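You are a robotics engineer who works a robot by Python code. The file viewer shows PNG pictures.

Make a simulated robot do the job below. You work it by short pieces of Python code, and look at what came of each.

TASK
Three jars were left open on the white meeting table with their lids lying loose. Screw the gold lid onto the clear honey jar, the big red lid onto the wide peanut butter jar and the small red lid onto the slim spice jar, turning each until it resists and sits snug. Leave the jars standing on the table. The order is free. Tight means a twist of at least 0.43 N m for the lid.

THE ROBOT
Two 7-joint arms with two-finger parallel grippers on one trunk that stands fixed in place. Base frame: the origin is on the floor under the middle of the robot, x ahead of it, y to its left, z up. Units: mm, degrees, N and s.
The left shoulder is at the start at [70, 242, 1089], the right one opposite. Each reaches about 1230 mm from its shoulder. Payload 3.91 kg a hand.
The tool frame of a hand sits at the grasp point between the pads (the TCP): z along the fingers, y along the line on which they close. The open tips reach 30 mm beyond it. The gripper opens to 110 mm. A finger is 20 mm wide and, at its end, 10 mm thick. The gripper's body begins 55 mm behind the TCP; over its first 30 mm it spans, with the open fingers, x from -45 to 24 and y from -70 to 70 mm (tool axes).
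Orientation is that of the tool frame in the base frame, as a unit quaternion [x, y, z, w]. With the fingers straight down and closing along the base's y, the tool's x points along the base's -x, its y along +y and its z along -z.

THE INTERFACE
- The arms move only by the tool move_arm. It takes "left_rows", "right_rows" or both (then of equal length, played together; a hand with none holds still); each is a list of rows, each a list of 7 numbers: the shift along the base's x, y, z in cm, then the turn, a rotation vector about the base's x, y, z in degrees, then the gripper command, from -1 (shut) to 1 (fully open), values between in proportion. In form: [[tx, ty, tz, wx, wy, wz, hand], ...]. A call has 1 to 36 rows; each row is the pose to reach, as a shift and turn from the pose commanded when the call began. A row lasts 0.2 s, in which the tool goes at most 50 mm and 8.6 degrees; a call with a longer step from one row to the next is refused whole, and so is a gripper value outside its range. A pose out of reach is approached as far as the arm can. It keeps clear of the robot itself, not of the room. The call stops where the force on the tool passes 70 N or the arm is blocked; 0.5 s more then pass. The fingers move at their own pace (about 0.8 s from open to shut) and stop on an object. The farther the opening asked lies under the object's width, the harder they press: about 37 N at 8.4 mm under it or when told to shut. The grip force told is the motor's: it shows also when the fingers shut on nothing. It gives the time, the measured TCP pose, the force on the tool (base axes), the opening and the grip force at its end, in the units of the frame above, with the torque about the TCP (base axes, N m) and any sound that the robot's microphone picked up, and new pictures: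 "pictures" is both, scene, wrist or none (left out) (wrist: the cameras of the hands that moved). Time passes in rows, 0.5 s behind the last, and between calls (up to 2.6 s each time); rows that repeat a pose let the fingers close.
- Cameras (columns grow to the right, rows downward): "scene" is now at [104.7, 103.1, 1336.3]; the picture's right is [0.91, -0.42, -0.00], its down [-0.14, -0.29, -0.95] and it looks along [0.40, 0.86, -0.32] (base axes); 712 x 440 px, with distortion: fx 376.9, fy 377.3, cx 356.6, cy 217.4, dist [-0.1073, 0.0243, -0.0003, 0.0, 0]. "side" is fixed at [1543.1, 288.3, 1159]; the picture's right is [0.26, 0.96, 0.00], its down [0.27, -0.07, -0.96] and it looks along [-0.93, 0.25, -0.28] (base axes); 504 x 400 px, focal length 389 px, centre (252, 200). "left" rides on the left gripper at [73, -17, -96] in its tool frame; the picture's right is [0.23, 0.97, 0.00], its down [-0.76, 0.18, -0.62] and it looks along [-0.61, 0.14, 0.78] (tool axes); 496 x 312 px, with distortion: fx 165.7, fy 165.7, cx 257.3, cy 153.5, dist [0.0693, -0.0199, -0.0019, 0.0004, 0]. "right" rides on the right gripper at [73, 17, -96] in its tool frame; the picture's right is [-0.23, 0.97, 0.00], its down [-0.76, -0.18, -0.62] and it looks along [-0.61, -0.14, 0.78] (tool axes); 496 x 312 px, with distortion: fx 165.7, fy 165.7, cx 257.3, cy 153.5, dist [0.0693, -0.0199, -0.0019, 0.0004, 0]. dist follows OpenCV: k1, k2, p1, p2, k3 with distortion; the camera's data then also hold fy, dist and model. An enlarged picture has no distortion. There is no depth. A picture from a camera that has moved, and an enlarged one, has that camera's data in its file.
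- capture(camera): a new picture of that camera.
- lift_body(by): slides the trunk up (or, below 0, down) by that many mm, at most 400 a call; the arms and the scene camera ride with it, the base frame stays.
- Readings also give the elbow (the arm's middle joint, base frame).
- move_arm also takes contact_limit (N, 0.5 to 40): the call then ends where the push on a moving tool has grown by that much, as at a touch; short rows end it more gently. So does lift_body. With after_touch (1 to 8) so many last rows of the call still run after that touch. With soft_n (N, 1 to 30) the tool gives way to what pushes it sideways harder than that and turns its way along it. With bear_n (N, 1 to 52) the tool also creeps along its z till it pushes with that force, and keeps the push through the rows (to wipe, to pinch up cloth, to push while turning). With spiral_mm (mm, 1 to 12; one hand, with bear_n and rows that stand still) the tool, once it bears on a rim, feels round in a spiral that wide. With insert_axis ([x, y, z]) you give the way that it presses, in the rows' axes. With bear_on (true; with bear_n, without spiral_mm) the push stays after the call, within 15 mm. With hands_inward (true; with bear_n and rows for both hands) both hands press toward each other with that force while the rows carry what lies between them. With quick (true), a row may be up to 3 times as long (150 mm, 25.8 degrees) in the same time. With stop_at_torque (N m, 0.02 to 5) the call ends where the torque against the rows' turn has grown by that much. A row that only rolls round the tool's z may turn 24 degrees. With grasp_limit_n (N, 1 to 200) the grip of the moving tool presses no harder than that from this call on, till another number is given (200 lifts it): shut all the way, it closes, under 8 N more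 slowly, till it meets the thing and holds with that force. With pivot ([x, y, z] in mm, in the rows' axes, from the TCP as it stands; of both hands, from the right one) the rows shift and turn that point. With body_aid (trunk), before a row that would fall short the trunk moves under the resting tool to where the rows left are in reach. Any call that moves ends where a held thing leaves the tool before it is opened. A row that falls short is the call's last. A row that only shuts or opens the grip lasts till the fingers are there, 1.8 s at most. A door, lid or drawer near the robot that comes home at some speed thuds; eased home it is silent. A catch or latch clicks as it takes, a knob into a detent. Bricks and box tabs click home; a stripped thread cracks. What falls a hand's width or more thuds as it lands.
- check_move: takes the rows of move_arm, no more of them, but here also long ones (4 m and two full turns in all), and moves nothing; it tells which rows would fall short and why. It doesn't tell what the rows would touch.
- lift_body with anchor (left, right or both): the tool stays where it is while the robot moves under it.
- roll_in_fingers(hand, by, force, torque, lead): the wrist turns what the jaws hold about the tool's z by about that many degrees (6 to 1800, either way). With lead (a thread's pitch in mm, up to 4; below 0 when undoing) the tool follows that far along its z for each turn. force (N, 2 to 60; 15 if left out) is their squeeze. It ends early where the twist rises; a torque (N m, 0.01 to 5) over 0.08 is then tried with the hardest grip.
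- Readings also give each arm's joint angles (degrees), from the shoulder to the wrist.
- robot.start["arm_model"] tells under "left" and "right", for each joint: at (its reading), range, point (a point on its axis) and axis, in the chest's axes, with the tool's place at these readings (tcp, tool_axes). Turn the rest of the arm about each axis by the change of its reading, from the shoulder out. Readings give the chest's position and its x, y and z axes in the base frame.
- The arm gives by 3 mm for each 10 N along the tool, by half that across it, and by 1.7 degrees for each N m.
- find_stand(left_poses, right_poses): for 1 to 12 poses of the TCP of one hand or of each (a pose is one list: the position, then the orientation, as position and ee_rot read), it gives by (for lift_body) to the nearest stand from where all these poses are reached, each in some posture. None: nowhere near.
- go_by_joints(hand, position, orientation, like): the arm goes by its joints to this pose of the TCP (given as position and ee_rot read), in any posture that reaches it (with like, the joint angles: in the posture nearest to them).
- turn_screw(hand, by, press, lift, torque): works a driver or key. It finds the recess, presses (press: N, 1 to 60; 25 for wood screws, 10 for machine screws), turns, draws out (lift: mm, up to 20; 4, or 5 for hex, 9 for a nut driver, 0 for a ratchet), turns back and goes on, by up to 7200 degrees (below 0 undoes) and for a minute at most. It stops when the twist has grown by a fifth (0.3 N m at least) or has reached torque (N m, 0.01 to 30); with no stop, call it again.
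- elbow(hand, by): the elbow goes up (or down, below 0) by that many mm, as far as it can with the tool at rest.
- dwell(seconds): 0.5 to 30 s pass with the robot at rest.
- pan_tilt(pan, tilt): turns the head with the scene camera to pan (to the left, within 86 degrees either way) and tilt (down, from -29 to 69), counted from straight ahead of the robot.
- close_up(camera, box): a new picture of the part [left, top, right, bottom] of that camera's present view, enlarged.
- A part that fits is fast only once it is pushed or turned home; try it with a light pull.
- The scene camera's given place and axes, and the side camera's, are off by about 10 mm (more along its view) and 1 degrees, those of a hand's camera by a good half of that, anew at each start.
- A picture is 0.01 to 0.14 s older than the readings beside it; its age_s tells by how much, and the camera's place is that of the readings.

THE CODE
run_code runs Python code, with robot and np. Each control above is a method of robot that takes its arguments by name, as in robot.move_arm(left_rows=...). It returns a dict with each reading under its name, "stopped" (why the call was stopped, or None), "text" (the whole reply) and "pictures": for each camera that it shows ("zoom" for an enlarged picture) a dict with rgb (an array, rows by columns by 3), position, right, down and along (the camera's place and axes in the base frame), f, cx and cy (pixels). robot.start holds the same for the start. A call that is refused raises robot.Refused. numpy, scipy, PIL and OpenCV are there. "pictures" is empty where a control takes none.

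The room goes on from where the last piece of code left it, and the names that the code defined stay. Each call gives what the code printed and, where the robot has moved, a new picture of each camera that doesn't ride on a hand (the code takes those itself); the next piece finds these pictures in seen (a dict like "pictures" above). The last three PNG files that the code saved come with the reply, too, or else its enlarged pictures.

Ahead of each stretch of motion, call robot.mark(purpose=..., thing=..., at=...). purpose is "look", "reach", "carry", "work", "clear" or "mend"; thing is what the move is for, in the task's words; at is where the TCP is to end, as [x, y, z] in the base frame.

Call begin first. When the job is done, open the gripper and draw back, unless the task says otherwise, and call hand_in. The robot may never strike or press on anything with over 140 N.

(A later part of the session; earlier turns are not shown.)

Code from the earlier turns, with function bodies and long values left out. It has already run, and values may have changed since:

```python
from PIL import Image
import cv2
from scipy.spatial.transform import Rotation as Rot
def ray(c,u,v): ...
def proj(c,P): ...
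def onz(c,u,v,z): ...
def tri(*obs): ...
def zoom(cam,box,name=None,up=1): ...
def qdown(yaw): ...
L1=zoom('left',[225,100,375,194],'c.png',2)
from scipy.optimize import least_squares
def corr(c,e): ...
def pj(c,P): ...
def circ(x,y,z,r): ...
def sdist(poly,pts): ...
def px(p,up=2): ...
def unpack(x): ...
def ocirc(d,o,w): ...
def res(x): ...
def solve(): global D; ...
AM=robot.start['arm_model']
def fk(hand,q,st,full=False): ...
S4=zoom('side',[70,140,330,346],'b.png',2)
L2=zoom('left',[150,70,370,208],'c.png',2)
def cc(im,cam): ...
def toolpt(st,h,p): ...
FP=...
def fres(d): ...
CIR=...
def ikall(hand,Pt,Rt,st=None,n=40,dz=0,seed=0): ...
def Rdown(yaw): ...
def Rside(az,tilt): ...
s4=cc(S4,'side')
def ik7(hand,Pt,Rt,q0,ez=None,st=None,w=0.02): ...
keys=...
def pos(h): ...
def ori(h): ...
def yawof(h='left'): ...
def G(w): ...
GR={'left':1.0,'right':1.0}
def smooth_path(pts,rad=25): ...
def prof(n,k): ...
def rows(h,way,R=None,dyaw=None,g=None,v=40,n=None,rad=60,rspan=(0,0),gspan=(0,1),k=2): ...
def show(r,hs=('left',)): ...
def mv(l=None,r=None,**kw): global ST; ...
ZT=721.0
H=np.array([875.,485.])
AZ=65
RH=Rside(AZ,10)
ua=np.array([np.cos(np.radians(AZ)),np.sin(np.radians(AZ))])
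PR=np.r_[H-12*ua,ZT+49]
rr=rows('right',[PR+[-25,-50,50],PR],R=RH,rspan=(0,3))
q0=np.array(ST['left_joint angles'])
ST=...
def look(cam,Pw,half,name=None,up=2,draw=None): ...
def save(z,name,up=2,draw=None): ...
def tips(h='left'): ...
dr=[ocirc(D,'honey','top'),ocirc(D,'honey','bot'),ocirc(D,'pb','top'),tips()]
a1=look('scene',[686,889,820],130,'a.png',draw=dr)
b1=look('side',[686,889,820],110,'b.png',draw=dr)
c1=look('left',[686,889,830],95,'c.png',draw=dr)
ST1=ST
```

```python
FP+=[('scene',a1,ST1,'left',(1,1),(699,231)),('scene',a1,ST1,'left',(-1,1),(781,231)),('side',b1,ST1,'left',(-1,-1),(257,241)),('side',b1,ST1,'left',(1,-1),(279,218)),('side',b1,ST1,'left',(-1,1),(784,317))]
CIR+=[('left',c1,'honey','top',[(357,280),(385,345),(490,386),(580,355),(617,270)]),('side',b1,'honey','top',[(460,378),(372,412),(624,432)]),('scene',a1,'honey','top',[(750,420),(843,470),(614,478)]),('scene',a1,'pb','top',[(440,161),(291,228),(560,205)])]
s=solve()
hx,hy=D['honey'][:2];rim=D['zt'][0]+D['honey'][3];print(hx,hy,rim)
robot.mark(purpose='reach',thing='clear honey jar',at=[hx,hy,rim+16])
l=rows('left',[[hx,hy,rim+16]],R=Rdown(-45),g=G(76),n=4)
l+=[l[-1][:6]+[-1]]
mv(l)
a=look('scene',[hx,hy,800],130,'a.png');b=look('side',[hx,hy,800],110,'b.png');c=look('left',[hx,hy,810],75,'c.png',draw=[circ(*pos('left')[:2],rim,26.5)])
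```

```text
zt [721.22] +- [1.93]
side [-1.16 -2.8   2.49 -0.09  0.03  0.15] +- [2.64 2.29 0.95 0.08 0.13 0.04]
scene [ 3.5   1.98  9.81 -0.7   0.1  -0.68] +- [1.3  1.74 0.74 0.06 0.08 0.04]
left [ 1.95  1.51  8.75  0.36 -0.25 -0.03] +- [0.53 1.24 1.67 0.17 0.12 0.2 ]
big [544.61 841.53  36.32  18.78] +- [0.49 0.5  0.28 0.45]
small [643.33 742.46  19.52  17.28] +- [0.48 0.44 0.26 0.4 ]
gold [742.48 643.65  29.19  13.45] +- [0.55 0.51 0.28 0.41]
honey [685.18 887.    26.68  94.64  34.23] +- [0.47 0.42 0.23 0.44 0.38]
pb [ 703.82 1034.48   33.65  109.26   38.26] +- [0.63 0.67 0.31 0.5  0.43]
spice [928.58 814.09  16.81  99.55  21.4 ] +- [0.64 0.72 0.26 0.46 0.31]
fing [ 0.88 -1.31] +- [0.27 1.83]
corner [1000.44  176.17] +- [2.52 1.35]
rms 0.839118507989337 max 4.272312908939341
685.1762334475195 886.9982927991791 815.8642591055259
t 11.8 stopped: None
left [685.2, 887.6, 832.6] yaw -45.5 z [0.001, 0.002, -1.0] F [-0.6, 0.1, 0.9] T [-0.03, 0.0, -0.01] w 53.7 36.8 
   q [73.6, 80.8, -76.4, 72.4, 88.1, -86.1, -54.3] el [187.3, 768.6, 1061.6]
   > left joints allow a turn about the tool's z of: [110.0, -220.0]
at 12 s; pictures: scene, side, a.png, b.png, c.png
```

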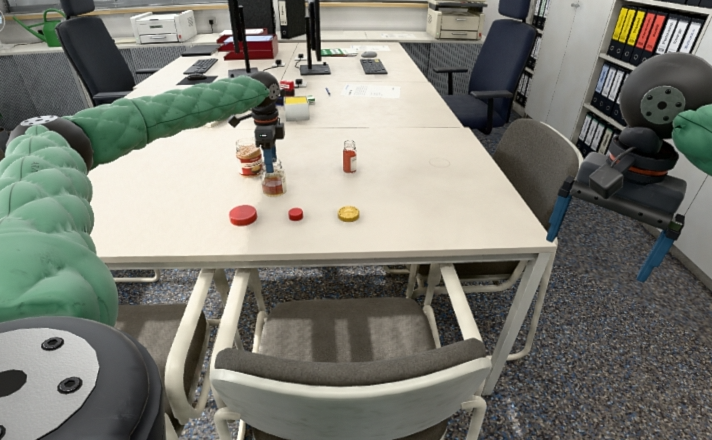

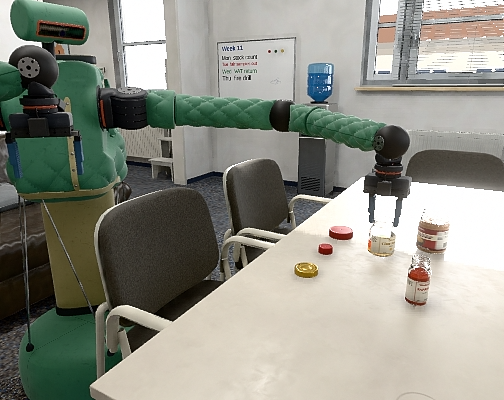

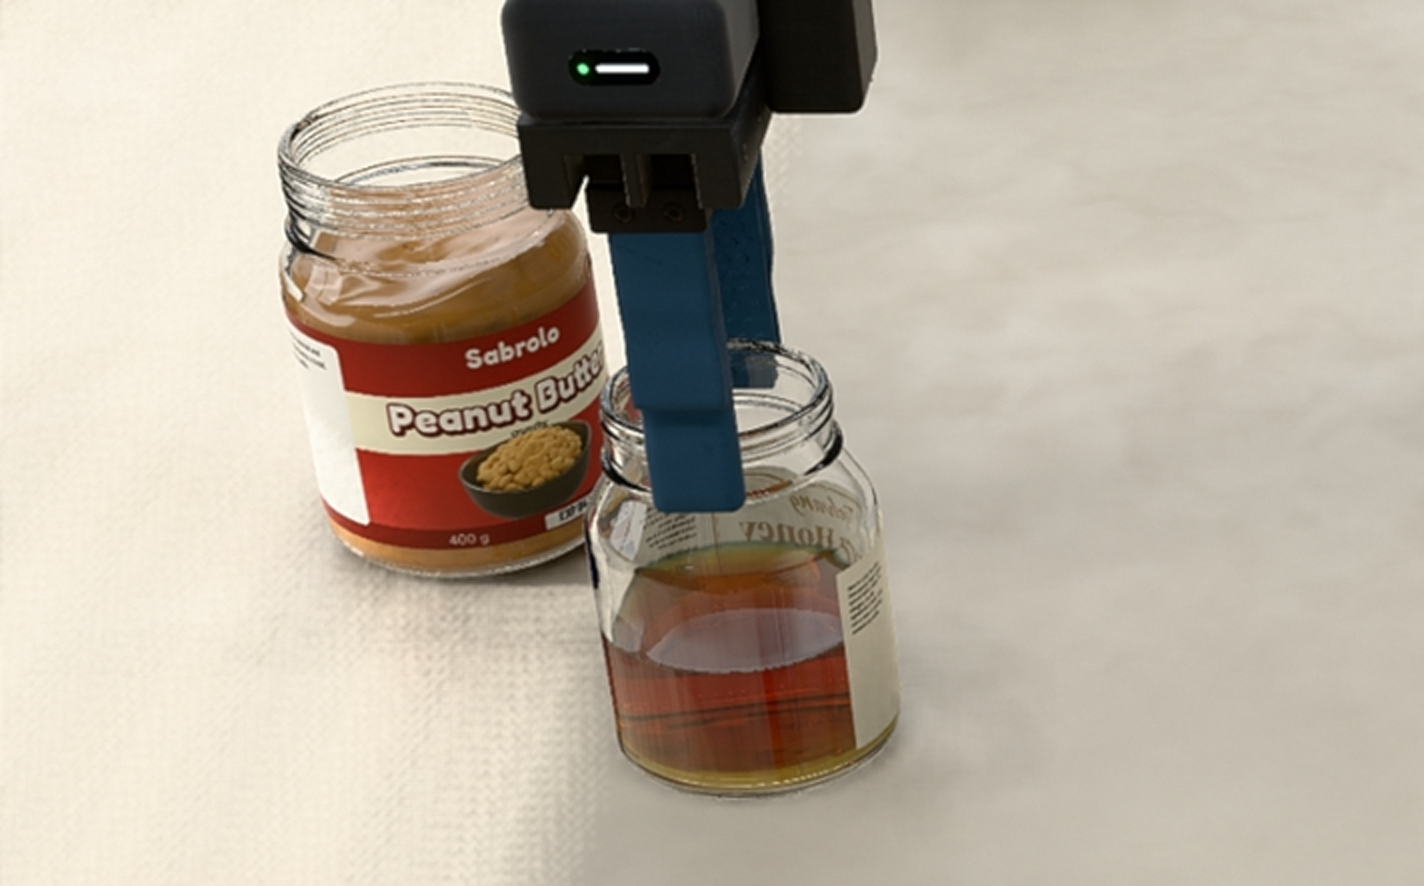

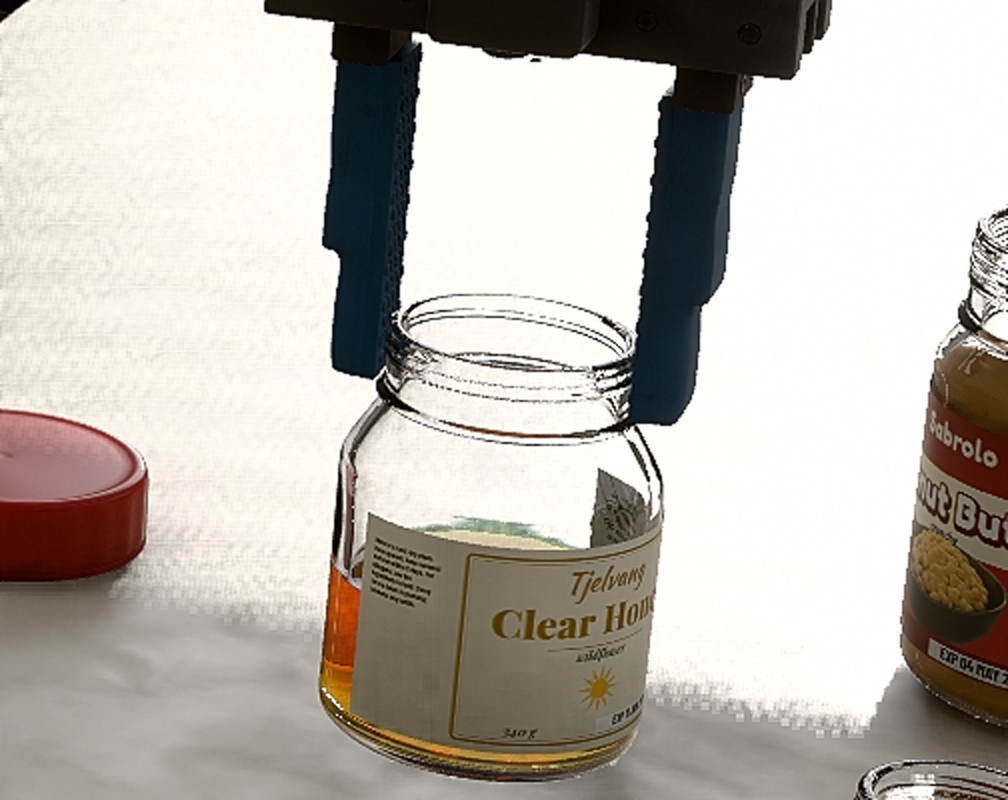

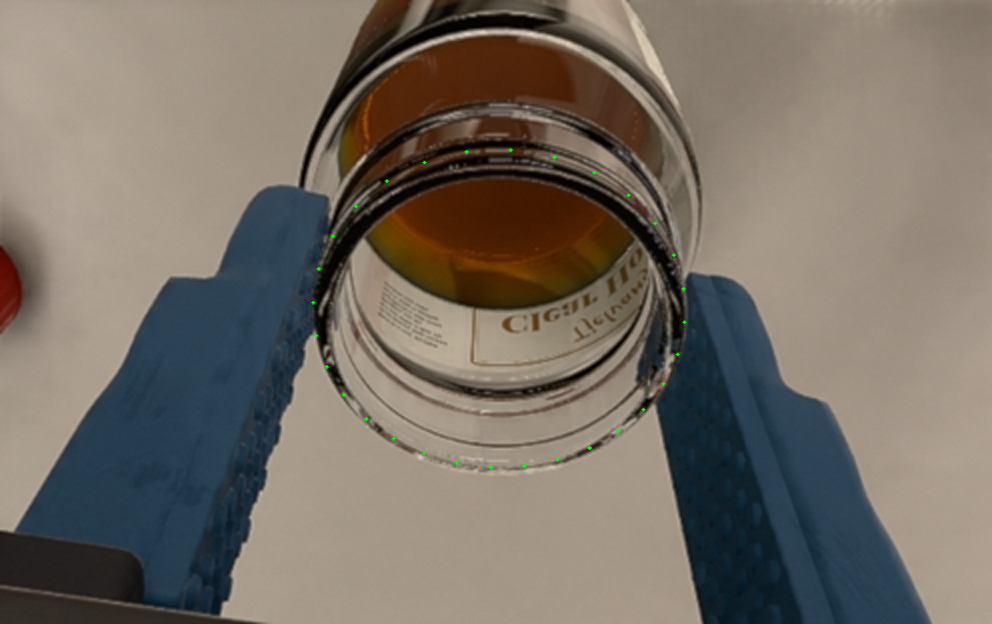

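```python
HOME={'honey':(pos('left')[:2].copy(),yawof())};zg=pos('left')[2]
p=pos('left')
l=rows('left',[p+[0,0,32],[870,660,zg+30],[*(H+75*ua),zg+22],[*H,zg+10]],R=Rdown(135),dyaw=180,n=27,rspan=(1,1))
r=rows('right',[PR+[-25,-50,50],PR],R=RH,rspan=(0,3),n=21);r+=[r[-1]]*(len(l)-len(r))
ck=robot.check_move(left_rows=l,right_rows=r)['text'];print(ck)
if ck.startswith('every'):
    robot.mark(purpose='carry',thing='clear honey jar',at=[*H,zg])
    mv(l,r)
    dr=[circ(*H,ZT,35),tips('right')]
    a=look('scene',[*H,820],200,'a.png',draw=dr);b=look('side',[*H,820],170,'b.png',draw=dr);c=look('right',[*H,790],110,'c.png',draw=dr)
```

```text
left hand would fall short: row 26, 27 (row 26: joint 7 at its end (1 is at the shoulder); short by 1.0 mm and 28.0 degrees; another posture of the arm reaches the last pose; with body_aid the robot looks for a place from which the rows are in reach)
at 12 s; pictures: scene, side
```

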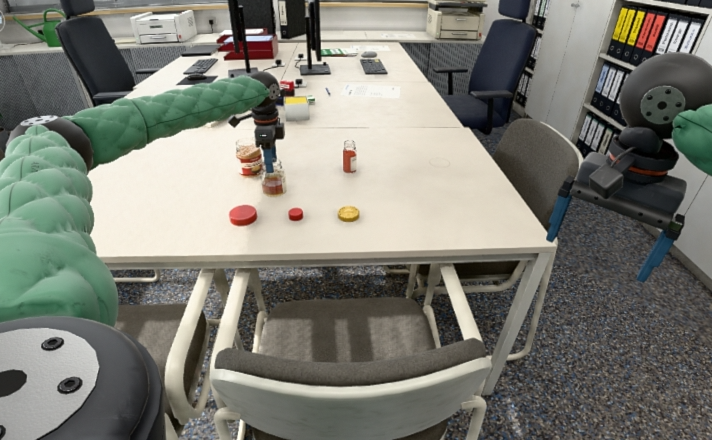

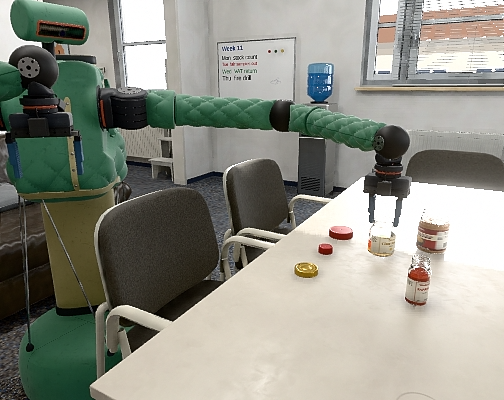

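```python
for y in (135,130,125,120,110):
    l=rows('left',[p+[0,0,32],[870,660,zg+30],[*(H+75*ua),zg+22],[*H,zg+10]],R=Rdown(y),dyaw=y+45,n=27,rspan=(1,1))
    print(y,robot.check_move(left_rows=l,right_rows=r)['text'],'|',robot.check_move(left_rows=l)['text'],ik7('left',np.r_[H,zg],Rdown(y),[83,55,-85,82,86,-89,150],1050)[0].round())
```

```text
135 left hand would fall short: row 26, 27 (row 26: joint 7 at its end (1 is at the shoulder); short by 1.0 mm and 28.0 degrees; another posture of the arm reaches the last pose; with body_aid the robot looks for a place from which the rows are in reach) | left hand would fall short: row 26, 27 (row 26: joint 7 at its end (1 is at the shoulder); short by 1.0 mm and 28.0 degrees; another posture of the arm reaches the last pose; with body_aid the robot looks for a place from which the rows are in reach) [ 83.  56. -86.  82.  86. -88. 161.]
130 every row is in reach | every row is in reach [ 83.  56. -86.  82.  86. -88. 156.]
125 every row is in reach | every row is in reach [ 83.  56. -86.  82.  86. -88. 151.]
120 every row is in reach | every row is in reach [ 83.  56. -86.  82.  86. -88. 146.]
110 every row is in reach | every row is in reach [ 83.  56. -86.  82.  86. -88. 136.]
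at 12 s; pictures: scene, side
```

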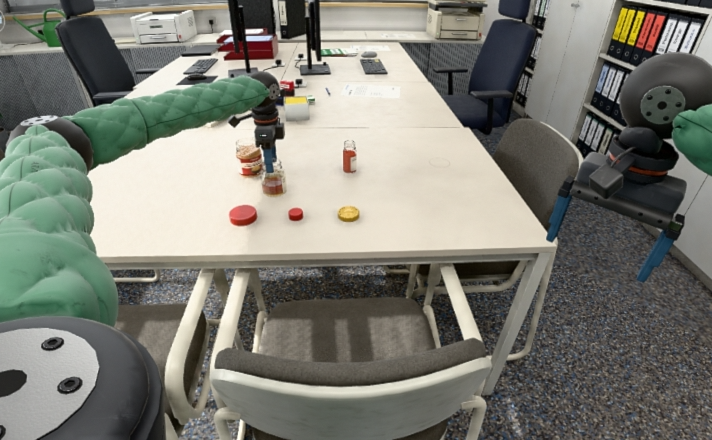

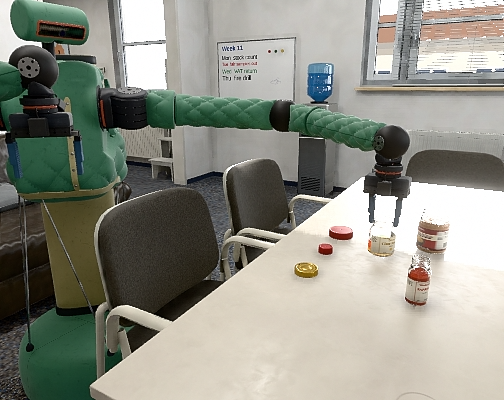

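```python
YW=128
l=rows('left',[p+[0,0,32],[870,660,zg+30],[*(H+75*ua),zg+22],[*H,zg+9]],R=Rdown(YW),dyaw=YW+45,n=27,rspan=(1,1))
robot.mark(purpose='carry',thing='clear honey jar',at=[*H,zg])
mv(l,r)
dr=[circ(*H,ZT,35),tips('right')]
a=look('scene',[*H,820],200,'a.png',draw=dr);b=look('side',[*H,820],170,'b.png',draw=dr);c=look('right',[*H,790],110,'c.png',draw=dr)
```

```text
t 17.5 stopped: None
left [873.6, 486.2, 839.6] yaw 127.8 z [-0.008, -0.003, -1.0] F [0.9, 0.9, -3.2] T [-0.01, 0.01, 0.03] w 53.2 36.3 
   q [75.9, 55.3, -73.6, 82.8, 81.3, -93.5, 153.9] el [399.5, 664.2, 1019.1]
right [871.0, 473.8, 770.2] yaw -116.3 z [0.418, 0.891, -0.176] F [-0.1, -0.2, 0.9] T [-0.01, -0.02, -0.01] w 110.1 0.0 
   q [52.2, -10.9, -60.8, 60.3, -116.9, 18.1, -23.9] el [495.9, -108.6, 779.3]
   > left joints allow a turn about the tool's z of: [320.0, -20.0]
   > right joints allow a turn about the tool's z of: [50.0, -220.0]
at 18 s; pictures: scene, side, a.png, b.png, c.png
```

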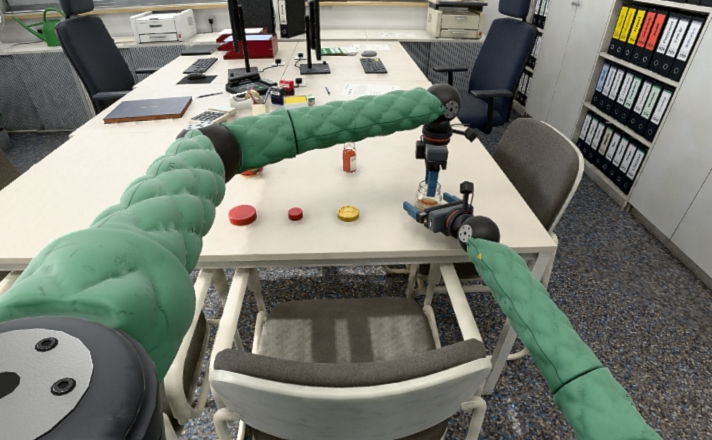

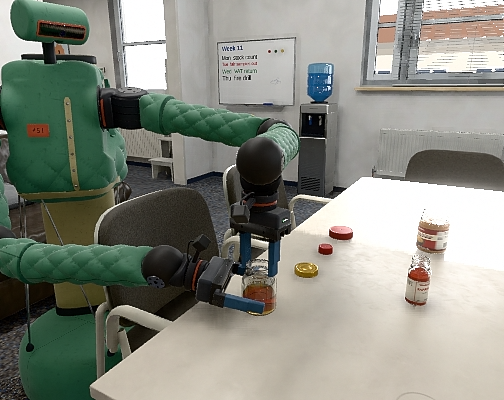

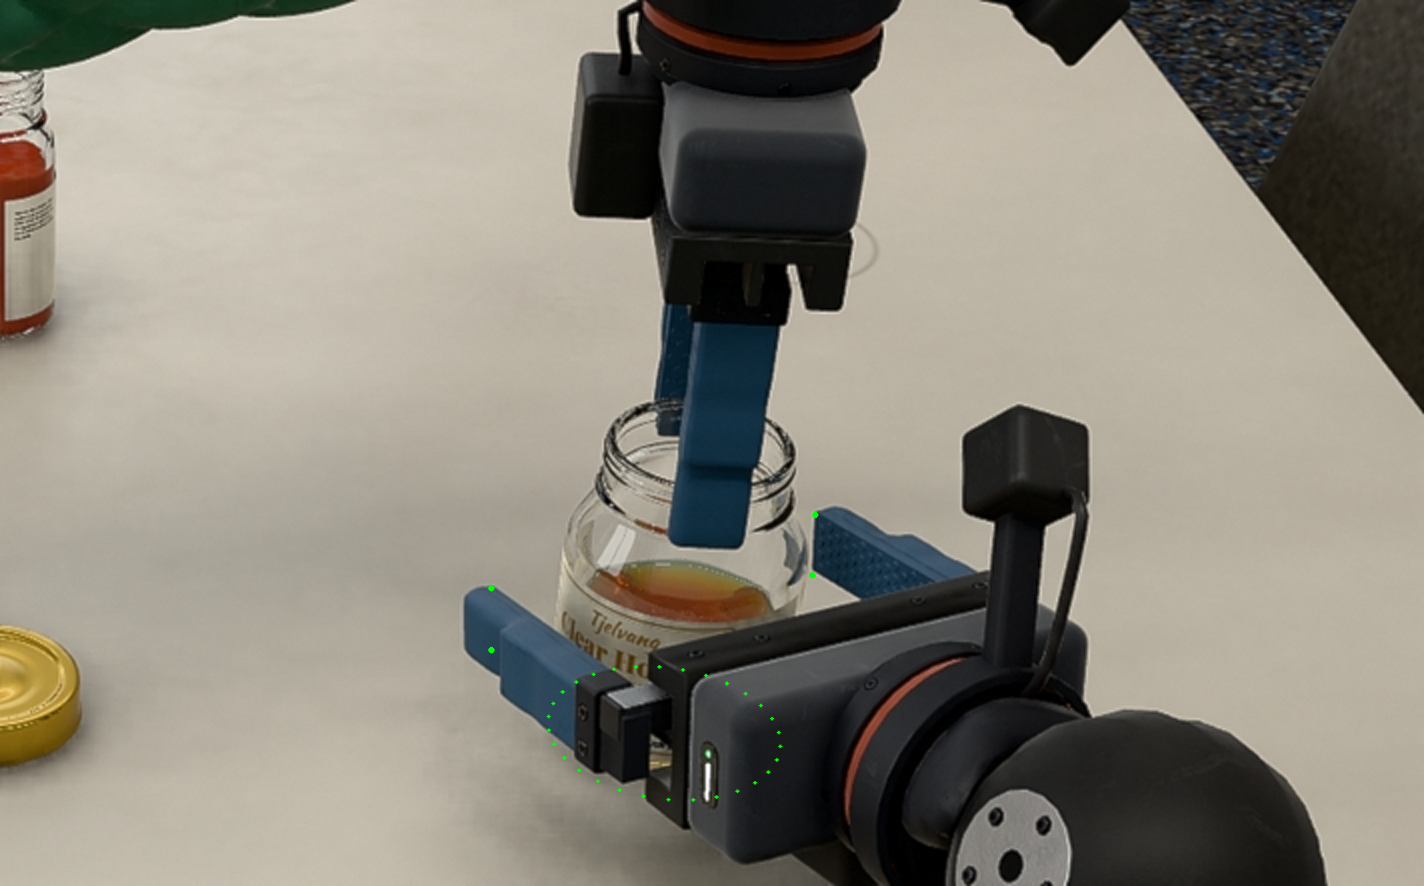

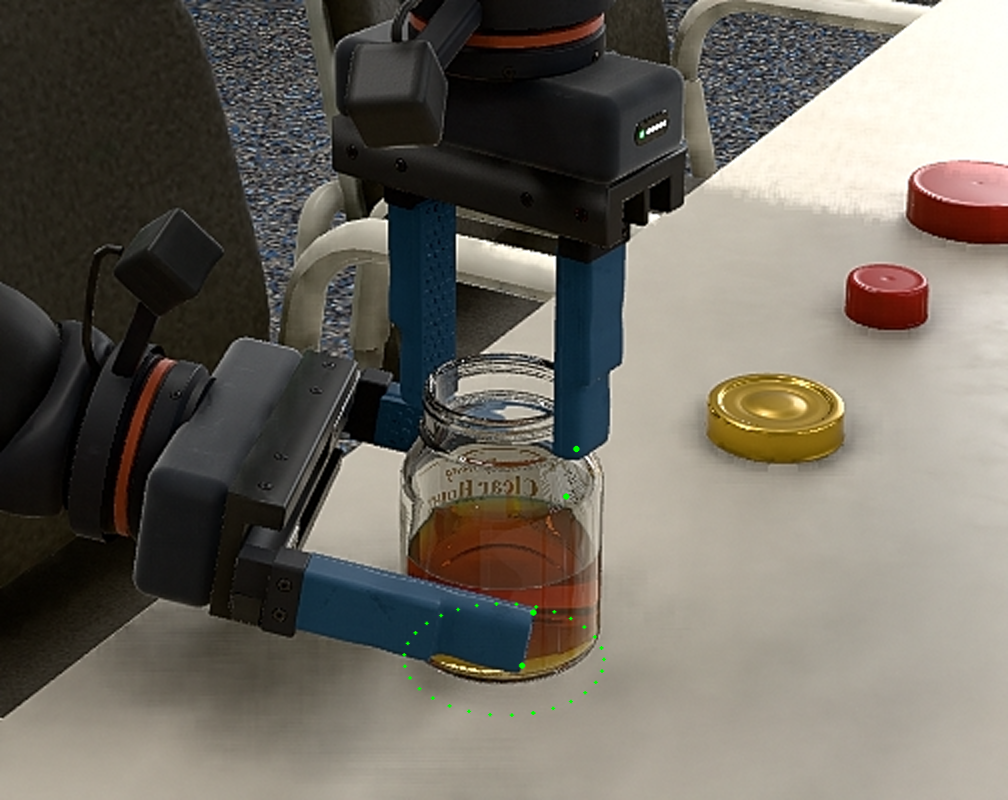

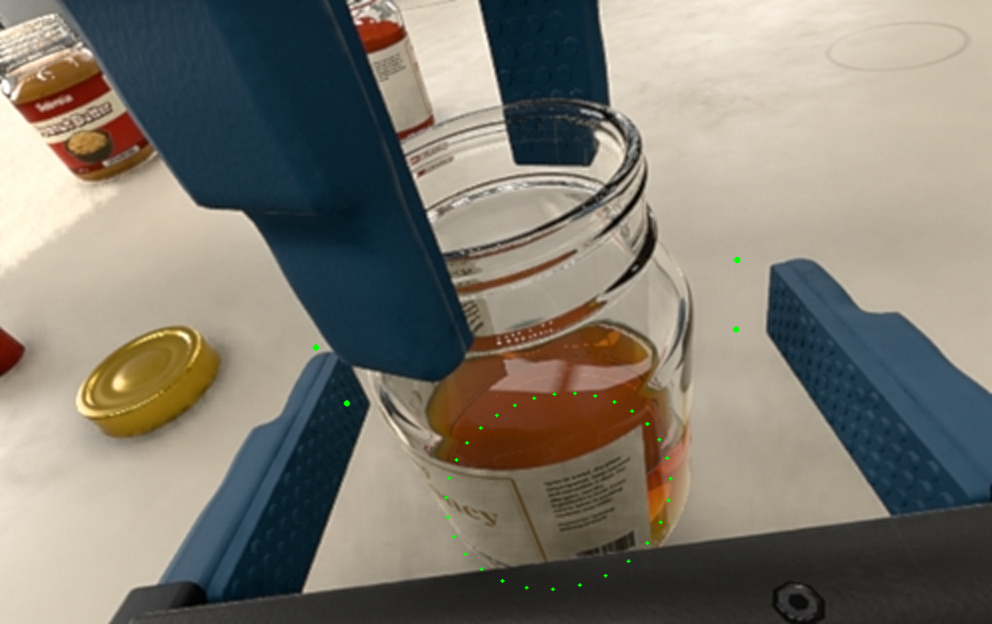

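```python
H=toolpt(ST,'right',(0,0,12.2))[:2];print(H)
robot.mark(purpose='carry',thing='clear honey jar',at=[*H,zg])
l=rows('left',[[*H,zg+3],[*H,zg-1.5]],R=Rdown(YW),n=3,rspan=(0,1),rad=2)
mv(l,contact_limit=4)
```

```text
[876.1  484.67]
t 18.5 stopped: None
left [877.4, 483.3, 833.2] yaw 128.3 z [-0.003, -0.001, -1.0] F [-0.2, -1.5, -0.7] T [-0.01, -0.06, 0.0] w 53.2 35.9 
   q [75.5, 54.8, -73.7, 82.3, 80.7, -92.8, 154.3] el [404.2, 666.0, 1013.4]
   > left joints allow a turn about the tool's z of: [320.0, -20.0]
at 19 s; pictures: scene, side
```

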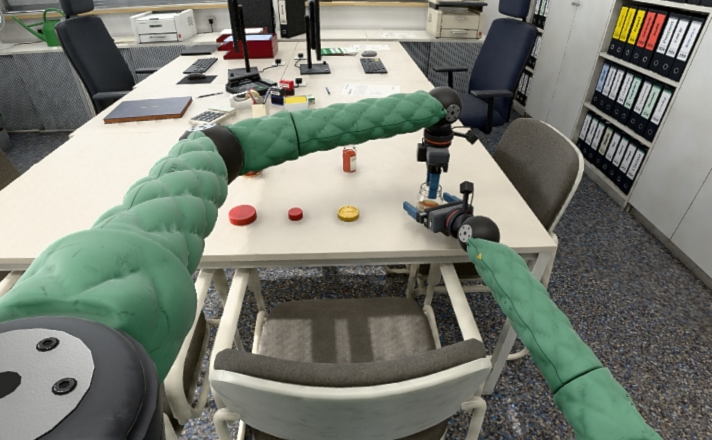

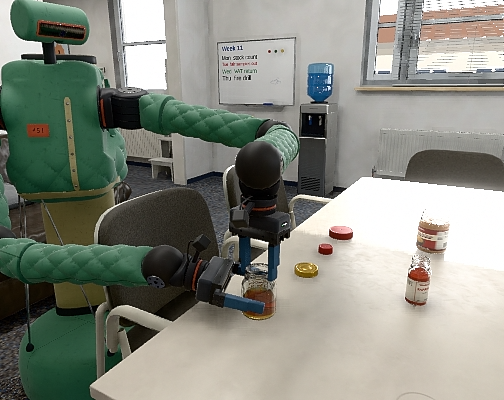

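```python
JY={'honey':yawof()-HOME['honey'][1]}
Z6=[0.]*6
robot.mark(purpose='reach',thing='clear honey jar',at=list(pos('right')))
mv([Z6+[G(80)],Z6+[G(80)]],[Z6+[G(84)],Z6+[-1]])
gx,gy=D['gold'][:2];p=pos('left')
robot.mark(purpose='reach',thing='gold lid',at=[gx,gy,752])
l=rows('left',[p+[0,0,42],[gx+25,gy-30,850],[gx,gy,800],[gx,gy,758]],R=Rdown(YW),rad=40)
print(np.array(l)[:,:3]*10+p)
mv(l)
dr=[ocirc(D,'gold','top'),ocirc(D,'gold','bot'),tips()]
a2=look('scene',[gx,gy,740],100,'a.png',draw=dr);b2=look('side',[gx,gy,740],90,'b.png',draw=dr);c2=look('left',[gx,gy,735],70,'c.png',draw=dr);ST2=ST
```

```text
t 21.0 stopped: None
left [878.0, 484.7, 830.4] yaw 128.3 z [-0.002, -0.004, -1.0] F [0.5, 0.7, 0.1] T [-0.05, 0.01, 0.0] w 80.1 0.0 
   q [75.4, 54.8, -73.7, 82.3, 80.7, -92.7, 154.2] el [403.6, 660.0, 1012.3]
right [868.0, 472.7, 771.9] yaw -117.0 z [0.419, 0.89, -0.18] F [0.4, 0.7, -3.4] T [-0.03, 0.02, 0.01] w 69.7 36.4 
   q [51.8, -10.8, -60.3, 61.1, -118.8, 19.0, -22.3] el [493.1, -109.2, 778.4]
   > left joints allow a turn about the tool's z of: [320.0, -20.0]
   > right joints allow a turn about the tool's z of: [50.0, -220.0]
[[878.   484.7  840.39]
 [873.67 489.76 862.62]
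 [849.38 518.1  866.6 ]
 [824.52 547.09 861.56]
 [799.67 576.09 856.53]
 [775.32 604.57 848.19]
 [755.42 628.12 825.82]
 [743.96 641.87 792.03]
 [742.48 643.65 767.99]
 [742.48 643.65 758.  ]]
t 24.0 stopped: None
left [741.3, 640.4, 756.3] yaw 128.2 z [0.006, -0.001, -1.0] F [1.0, 0.2, 0.2] T [0.02, 0.0, 0.01] w 80.1 0.1 
   q [67.0, 73.2, -74.9, 91.4, 82.5, -82.5, 146.1] el [252.2, 752.2, 1021.3]
   > left joints allow a turn about the tool's z of: [310.0, -20.0]
at 24 s; pictures: scene, side, a.png, b.png, c.png
```

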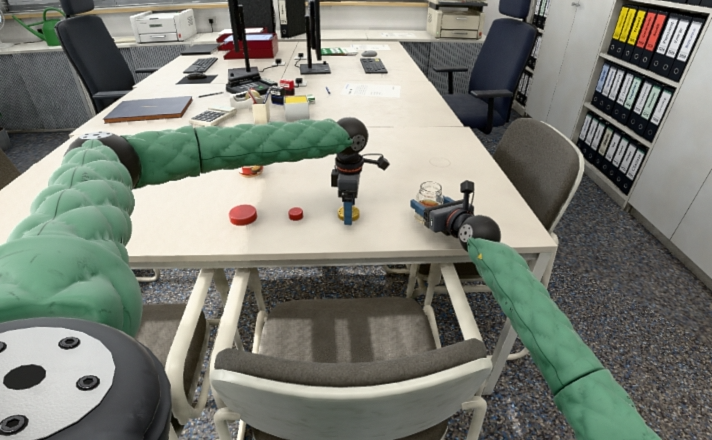

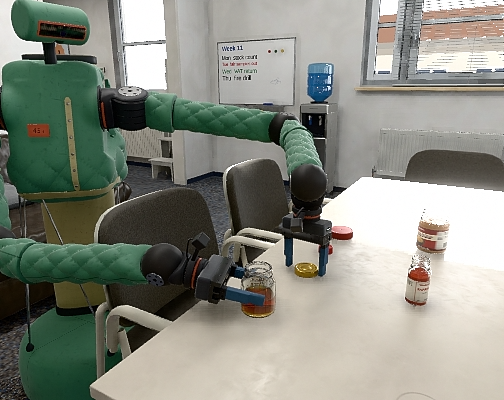

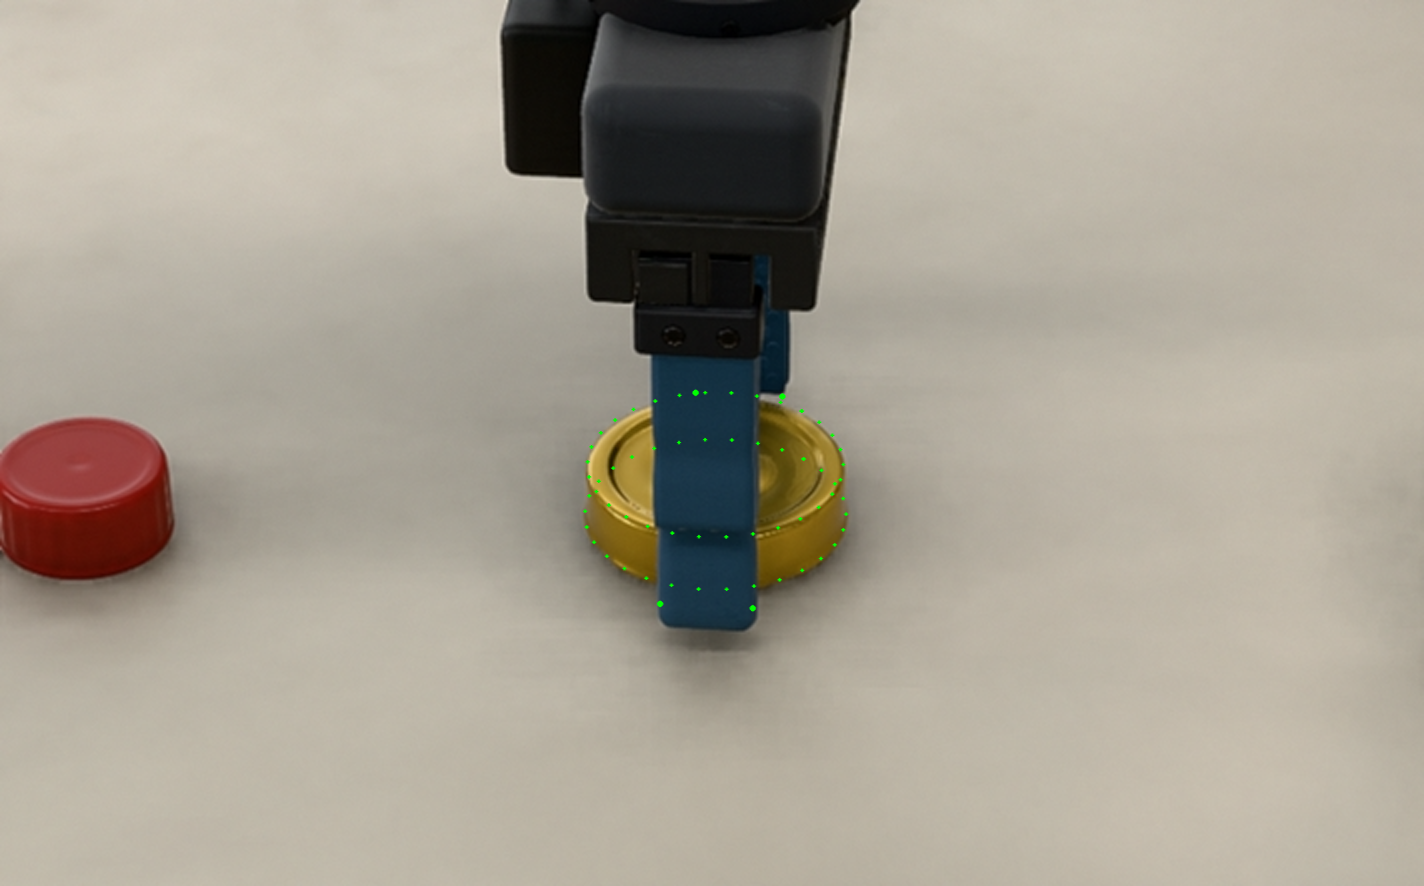

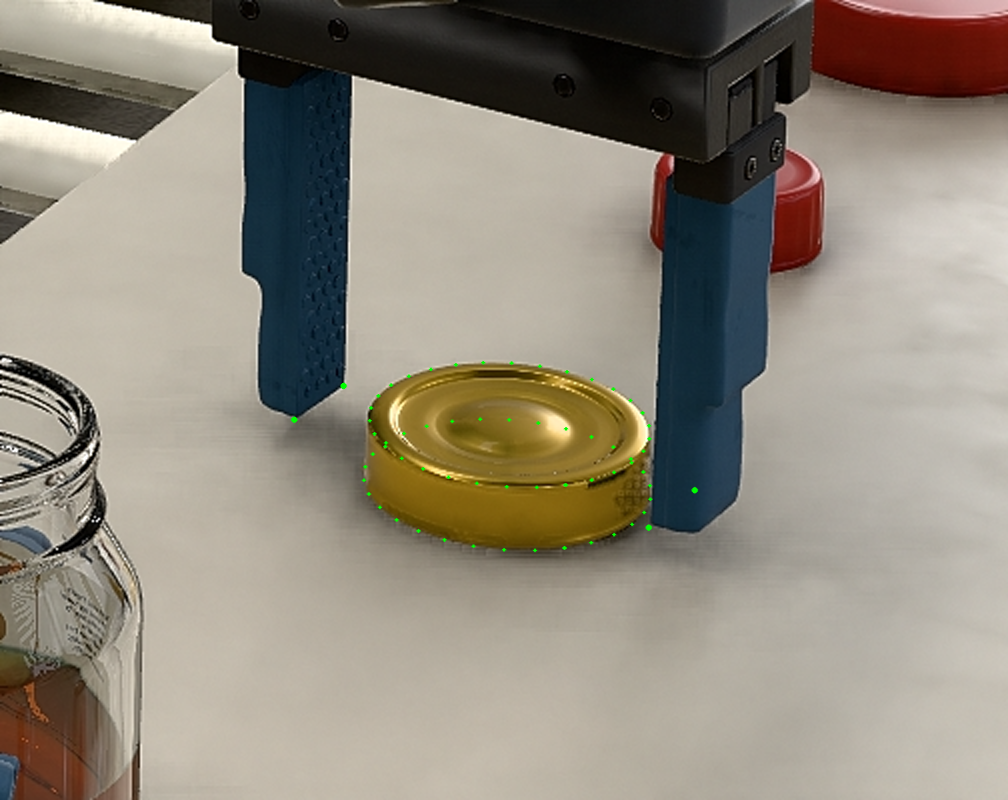

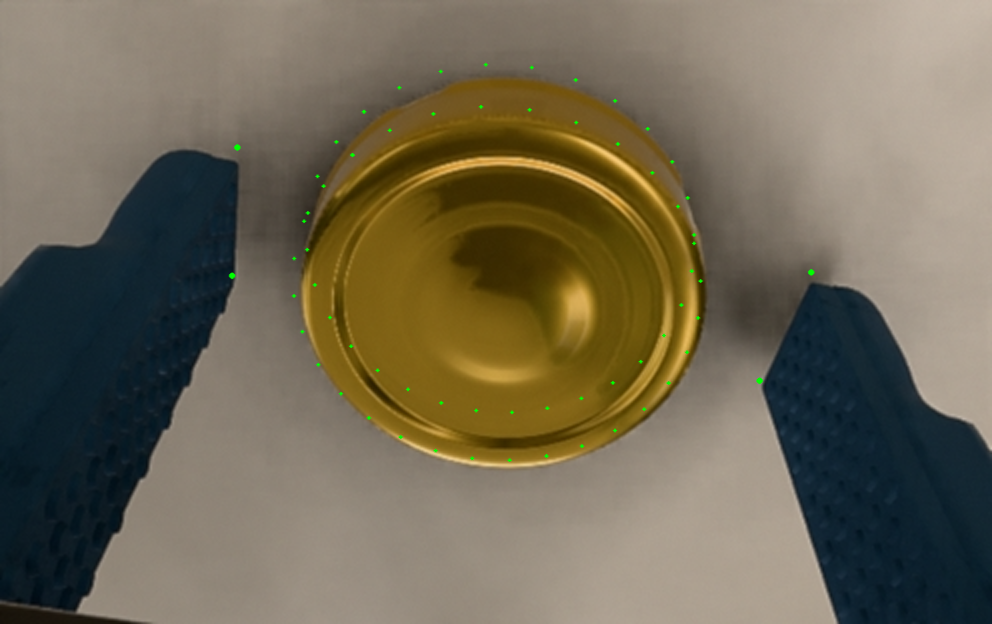

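```python
NOM={'left':dict(position=np.array([73,-17,-96.]),right=np.array([0.2277,0.9738,0]),down=np.array([-0.7616,0.178,-0.6231]),along=np.array([-0.6067,0.1418,0.7822])),
     'right':dict(position=np.array([73,17,-96.]),right=np.array([-0.2277,0.9738,0]),down=np.array([-0.7616,-0.178,-0.6231]),along=np.array([-0.6067,-0.1418,0.7822]))}
def tcam(z,h,e=None): return corr({**z,**NOM[h]},HE[h] if e is None else e)
HO={'left':[(L1,110.2,(-1,1),(598,338)),(L1,110.2,(1,1),(664,220)),(L2,110.2,(1,-1),(157,150)),(L2,110.2,(-1,-1),(160,254)),
 (c1,110.2,(1,-1),(149,239)),(c1,110.2,(-1,-1),(153,350)),(c1,110.2,(1,1),(825,381)),(c1,110.2,(-1,1),(775,469)),
 (c2,80.1,(1,-1),(238,163)),(c2,80.1,(-1,-1),(235,287)),(c2,80.1,(1,1),(813,283)),(c2,80.1,(-1,1),(762,389))],
 'right':[(c,110.1,(1,1),(770,265)),(c,110.1,(-1,1),(767,332)),(c,110.1,(1,-1),(338,353)),(c,110.1,(-1,-1),(368,405))]}
HE={}
for h in HO:
    f=lambda e:np.r_[e/np.array([4,4,6,.5,.5,.5]),np.concatenate([pj(tcam(im,h,e),np.array([10*sx,sy*(w/2+.9),29.5]))[0]-px(p) for im,w,(sx,sy),p in HO[h]])/0.7]
    s=least_squares(f,np.zeros(6));HE[h]=s.x;print(h,s.x,s.fun[6:])
def fitlid(im,r,hh,top,bot,h='left'):
    def f(x): return np.r_[sdist(pj(tcam(im,h),circ(x[0],x[1],x[2]-hh+.7,x[3]-.5)),px(top)),sdist(pj(tcam(im,h),circ(x[0],x[1],x[2],x[3])),px(bot)),(x[3]-r)/.15]
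    s=least_squares(f,[0,0,33,r]);print('lid in tool: x,y,zbottom,r',s.x,s.fun);return s.x
fitlid(c2,29.2,13.5,[(302,300),(345,405),(420,452),(510,467),(600,447),(670,392),(706,295)],[(500,78),(600,100),(365,128)])
dr=[circ(*H,rim,26.7),circ(*H,ZT+2,34.2)]
a3=look('scene',[*H,790],90,'a.png',draw=dr);b3=look('side',[*H,780],85,'b.png',draw=dr);c3=look('right',[*H,805],60,'c.png')
```

```text
left [ 1.44 -1.58  7.54 -0.52 -0.16  0.07] [-0.89  1.86  1.25 -0.81 -0.82 -0.06  0.37  0.78 -0.19 -0.41  0.52  0.53
 -0.07 -0.46 -0.41  0.31  1.16 -0.93 -0.09  0.6  -0.38 -0.76 -0.79 -0.41]
right [-6.21 -3.7   2.33 -0.2  -0.26 -0.23] [ 0.12 -1.24 -0.67  1.08  0.27 -1.28  0.15  1.61]
lid in tool: x,y,zbottom,r [-2.   -2.42 36.08 29.19] [-1.79  1.38  0.69  0.17 -0.06 -0.91 -0.3   0.05  0.86  0.12 -0.09]
at 24 s; pictures: a.png, b.png, c.png
```

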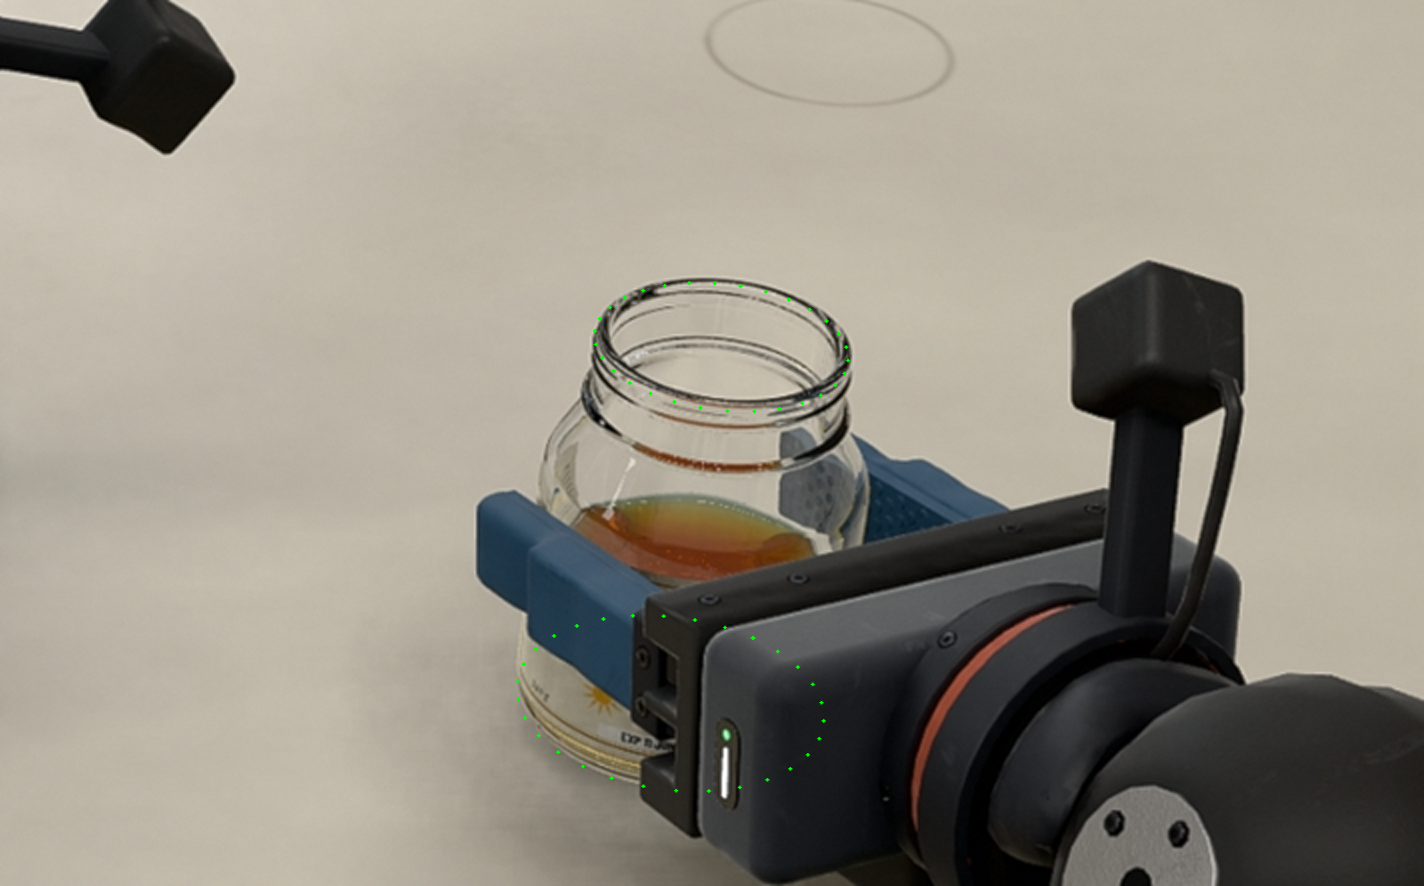

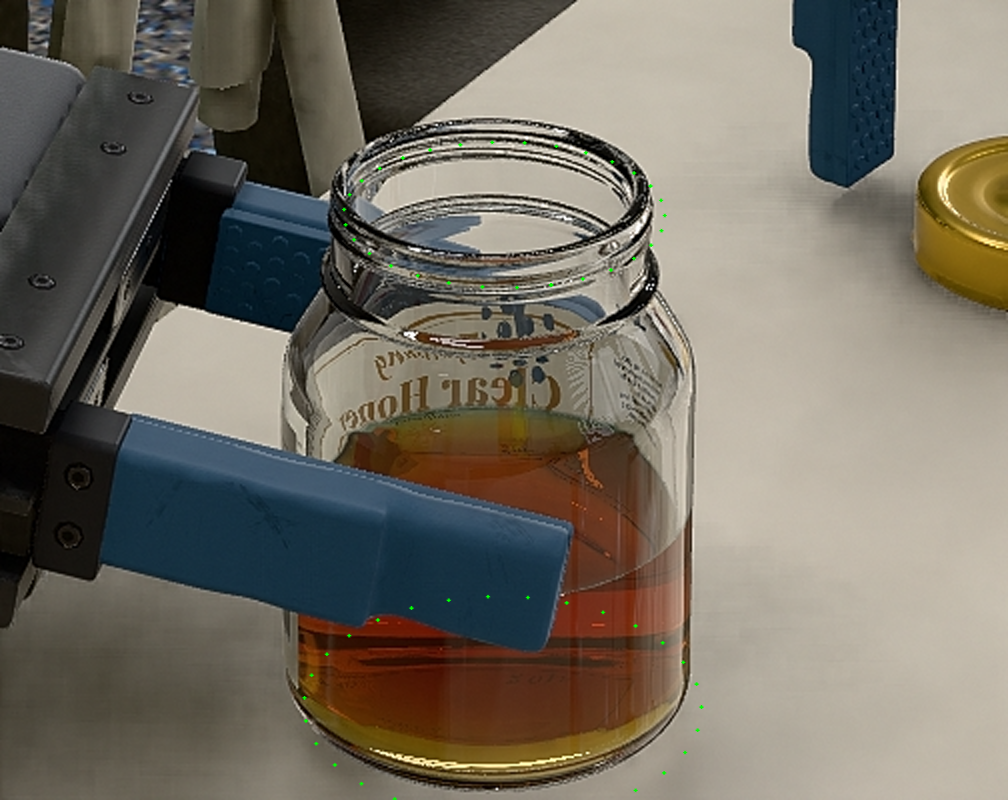

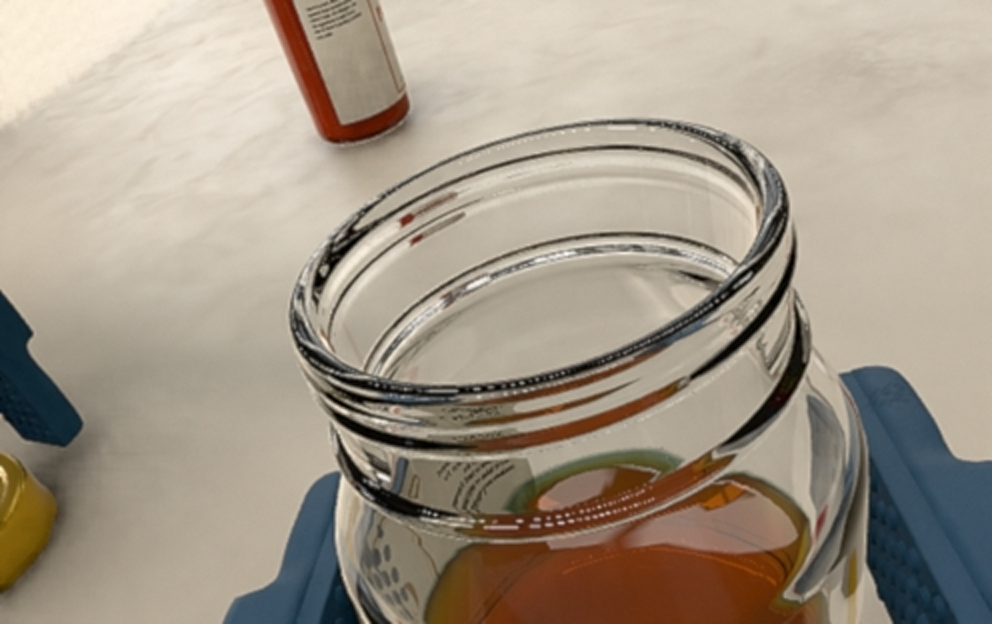

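```python
def fitcirc(obs,x0,r,sr=0.3):
    f=lambda x:np.r_[np.concatenate([sdist(pj(cc(im,im['cam']),circ(*x)),px(ps)) for im,ps in obs]),(x[3]-r)/sr]
    s=least_squares(f,[*x0,r]);print('circle',s.x,'res',s.fun);return s.x
RIM=fitcirc([(a3,[(594,335),(640,290),(710,278),(800,300),(850,355)]),(b3,[(329,195),(390,138),(495,118),(600,145),(653,198)])],[*H,rim],26.7)
fitcirc([(a3,[(516,700),(560,752),(635,781)]),(b3,[(287,690),(370,762),(490,789),(610,762),(690,690)])],[*H,ZT],34.2)
d=ori('left').apply([-1.8,-2.4,0]);d[2]=-4.3
robot.mark(purpose='reach',thing='gold lid',at=list(pos('left')+d))
rv=(Rdown(YW)*ori('left').inv()).as_rotvec(degrees=True)*0.5
mv([[*(d/10),*rv,G(70)],[*(d/10),*rv,G(68)],[*(d/10),*rv,-1]])
c4=look('left',[gx,gy,735],60,'c.png');a4=look('scene',[gx,gy,740],100,'a.png',draw=[tips()]);b4=look('side',[gx,gy,740],90,'b.png',draw=[tips()])
```

```text
circle [873.42 483.07 818.44  26.86] res [-0.05 -1.32  0.48 -0.    0.06  0.04 -0.29  2.11 -1.31  0.95  0.52]
circle [872.44 483.18 727.05  34.63] res [-0.43  0.4   0.11  1.1  -1.12  1.36 -1.07  1.29  1.43]
t 26.0 stopped: None
left [742.7, 644.0, 752.5] yaw 127.7 z [0.004, 0.0, -1.0] F [1.6, 0.0, 1.4] T [-0.02, -0.05, -0.02] w 57.9 37.0 
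   q [66.7, 73.1, -74.9, 90.9, 82.6, -82.3, 145.1] el [250.2, 747.0, 1021.8]
   > left joints allow a turn about the tool's z of: [310.0, -20.0]
at 26 s; pictures: scene, side, c.png, a.png, b.png
```

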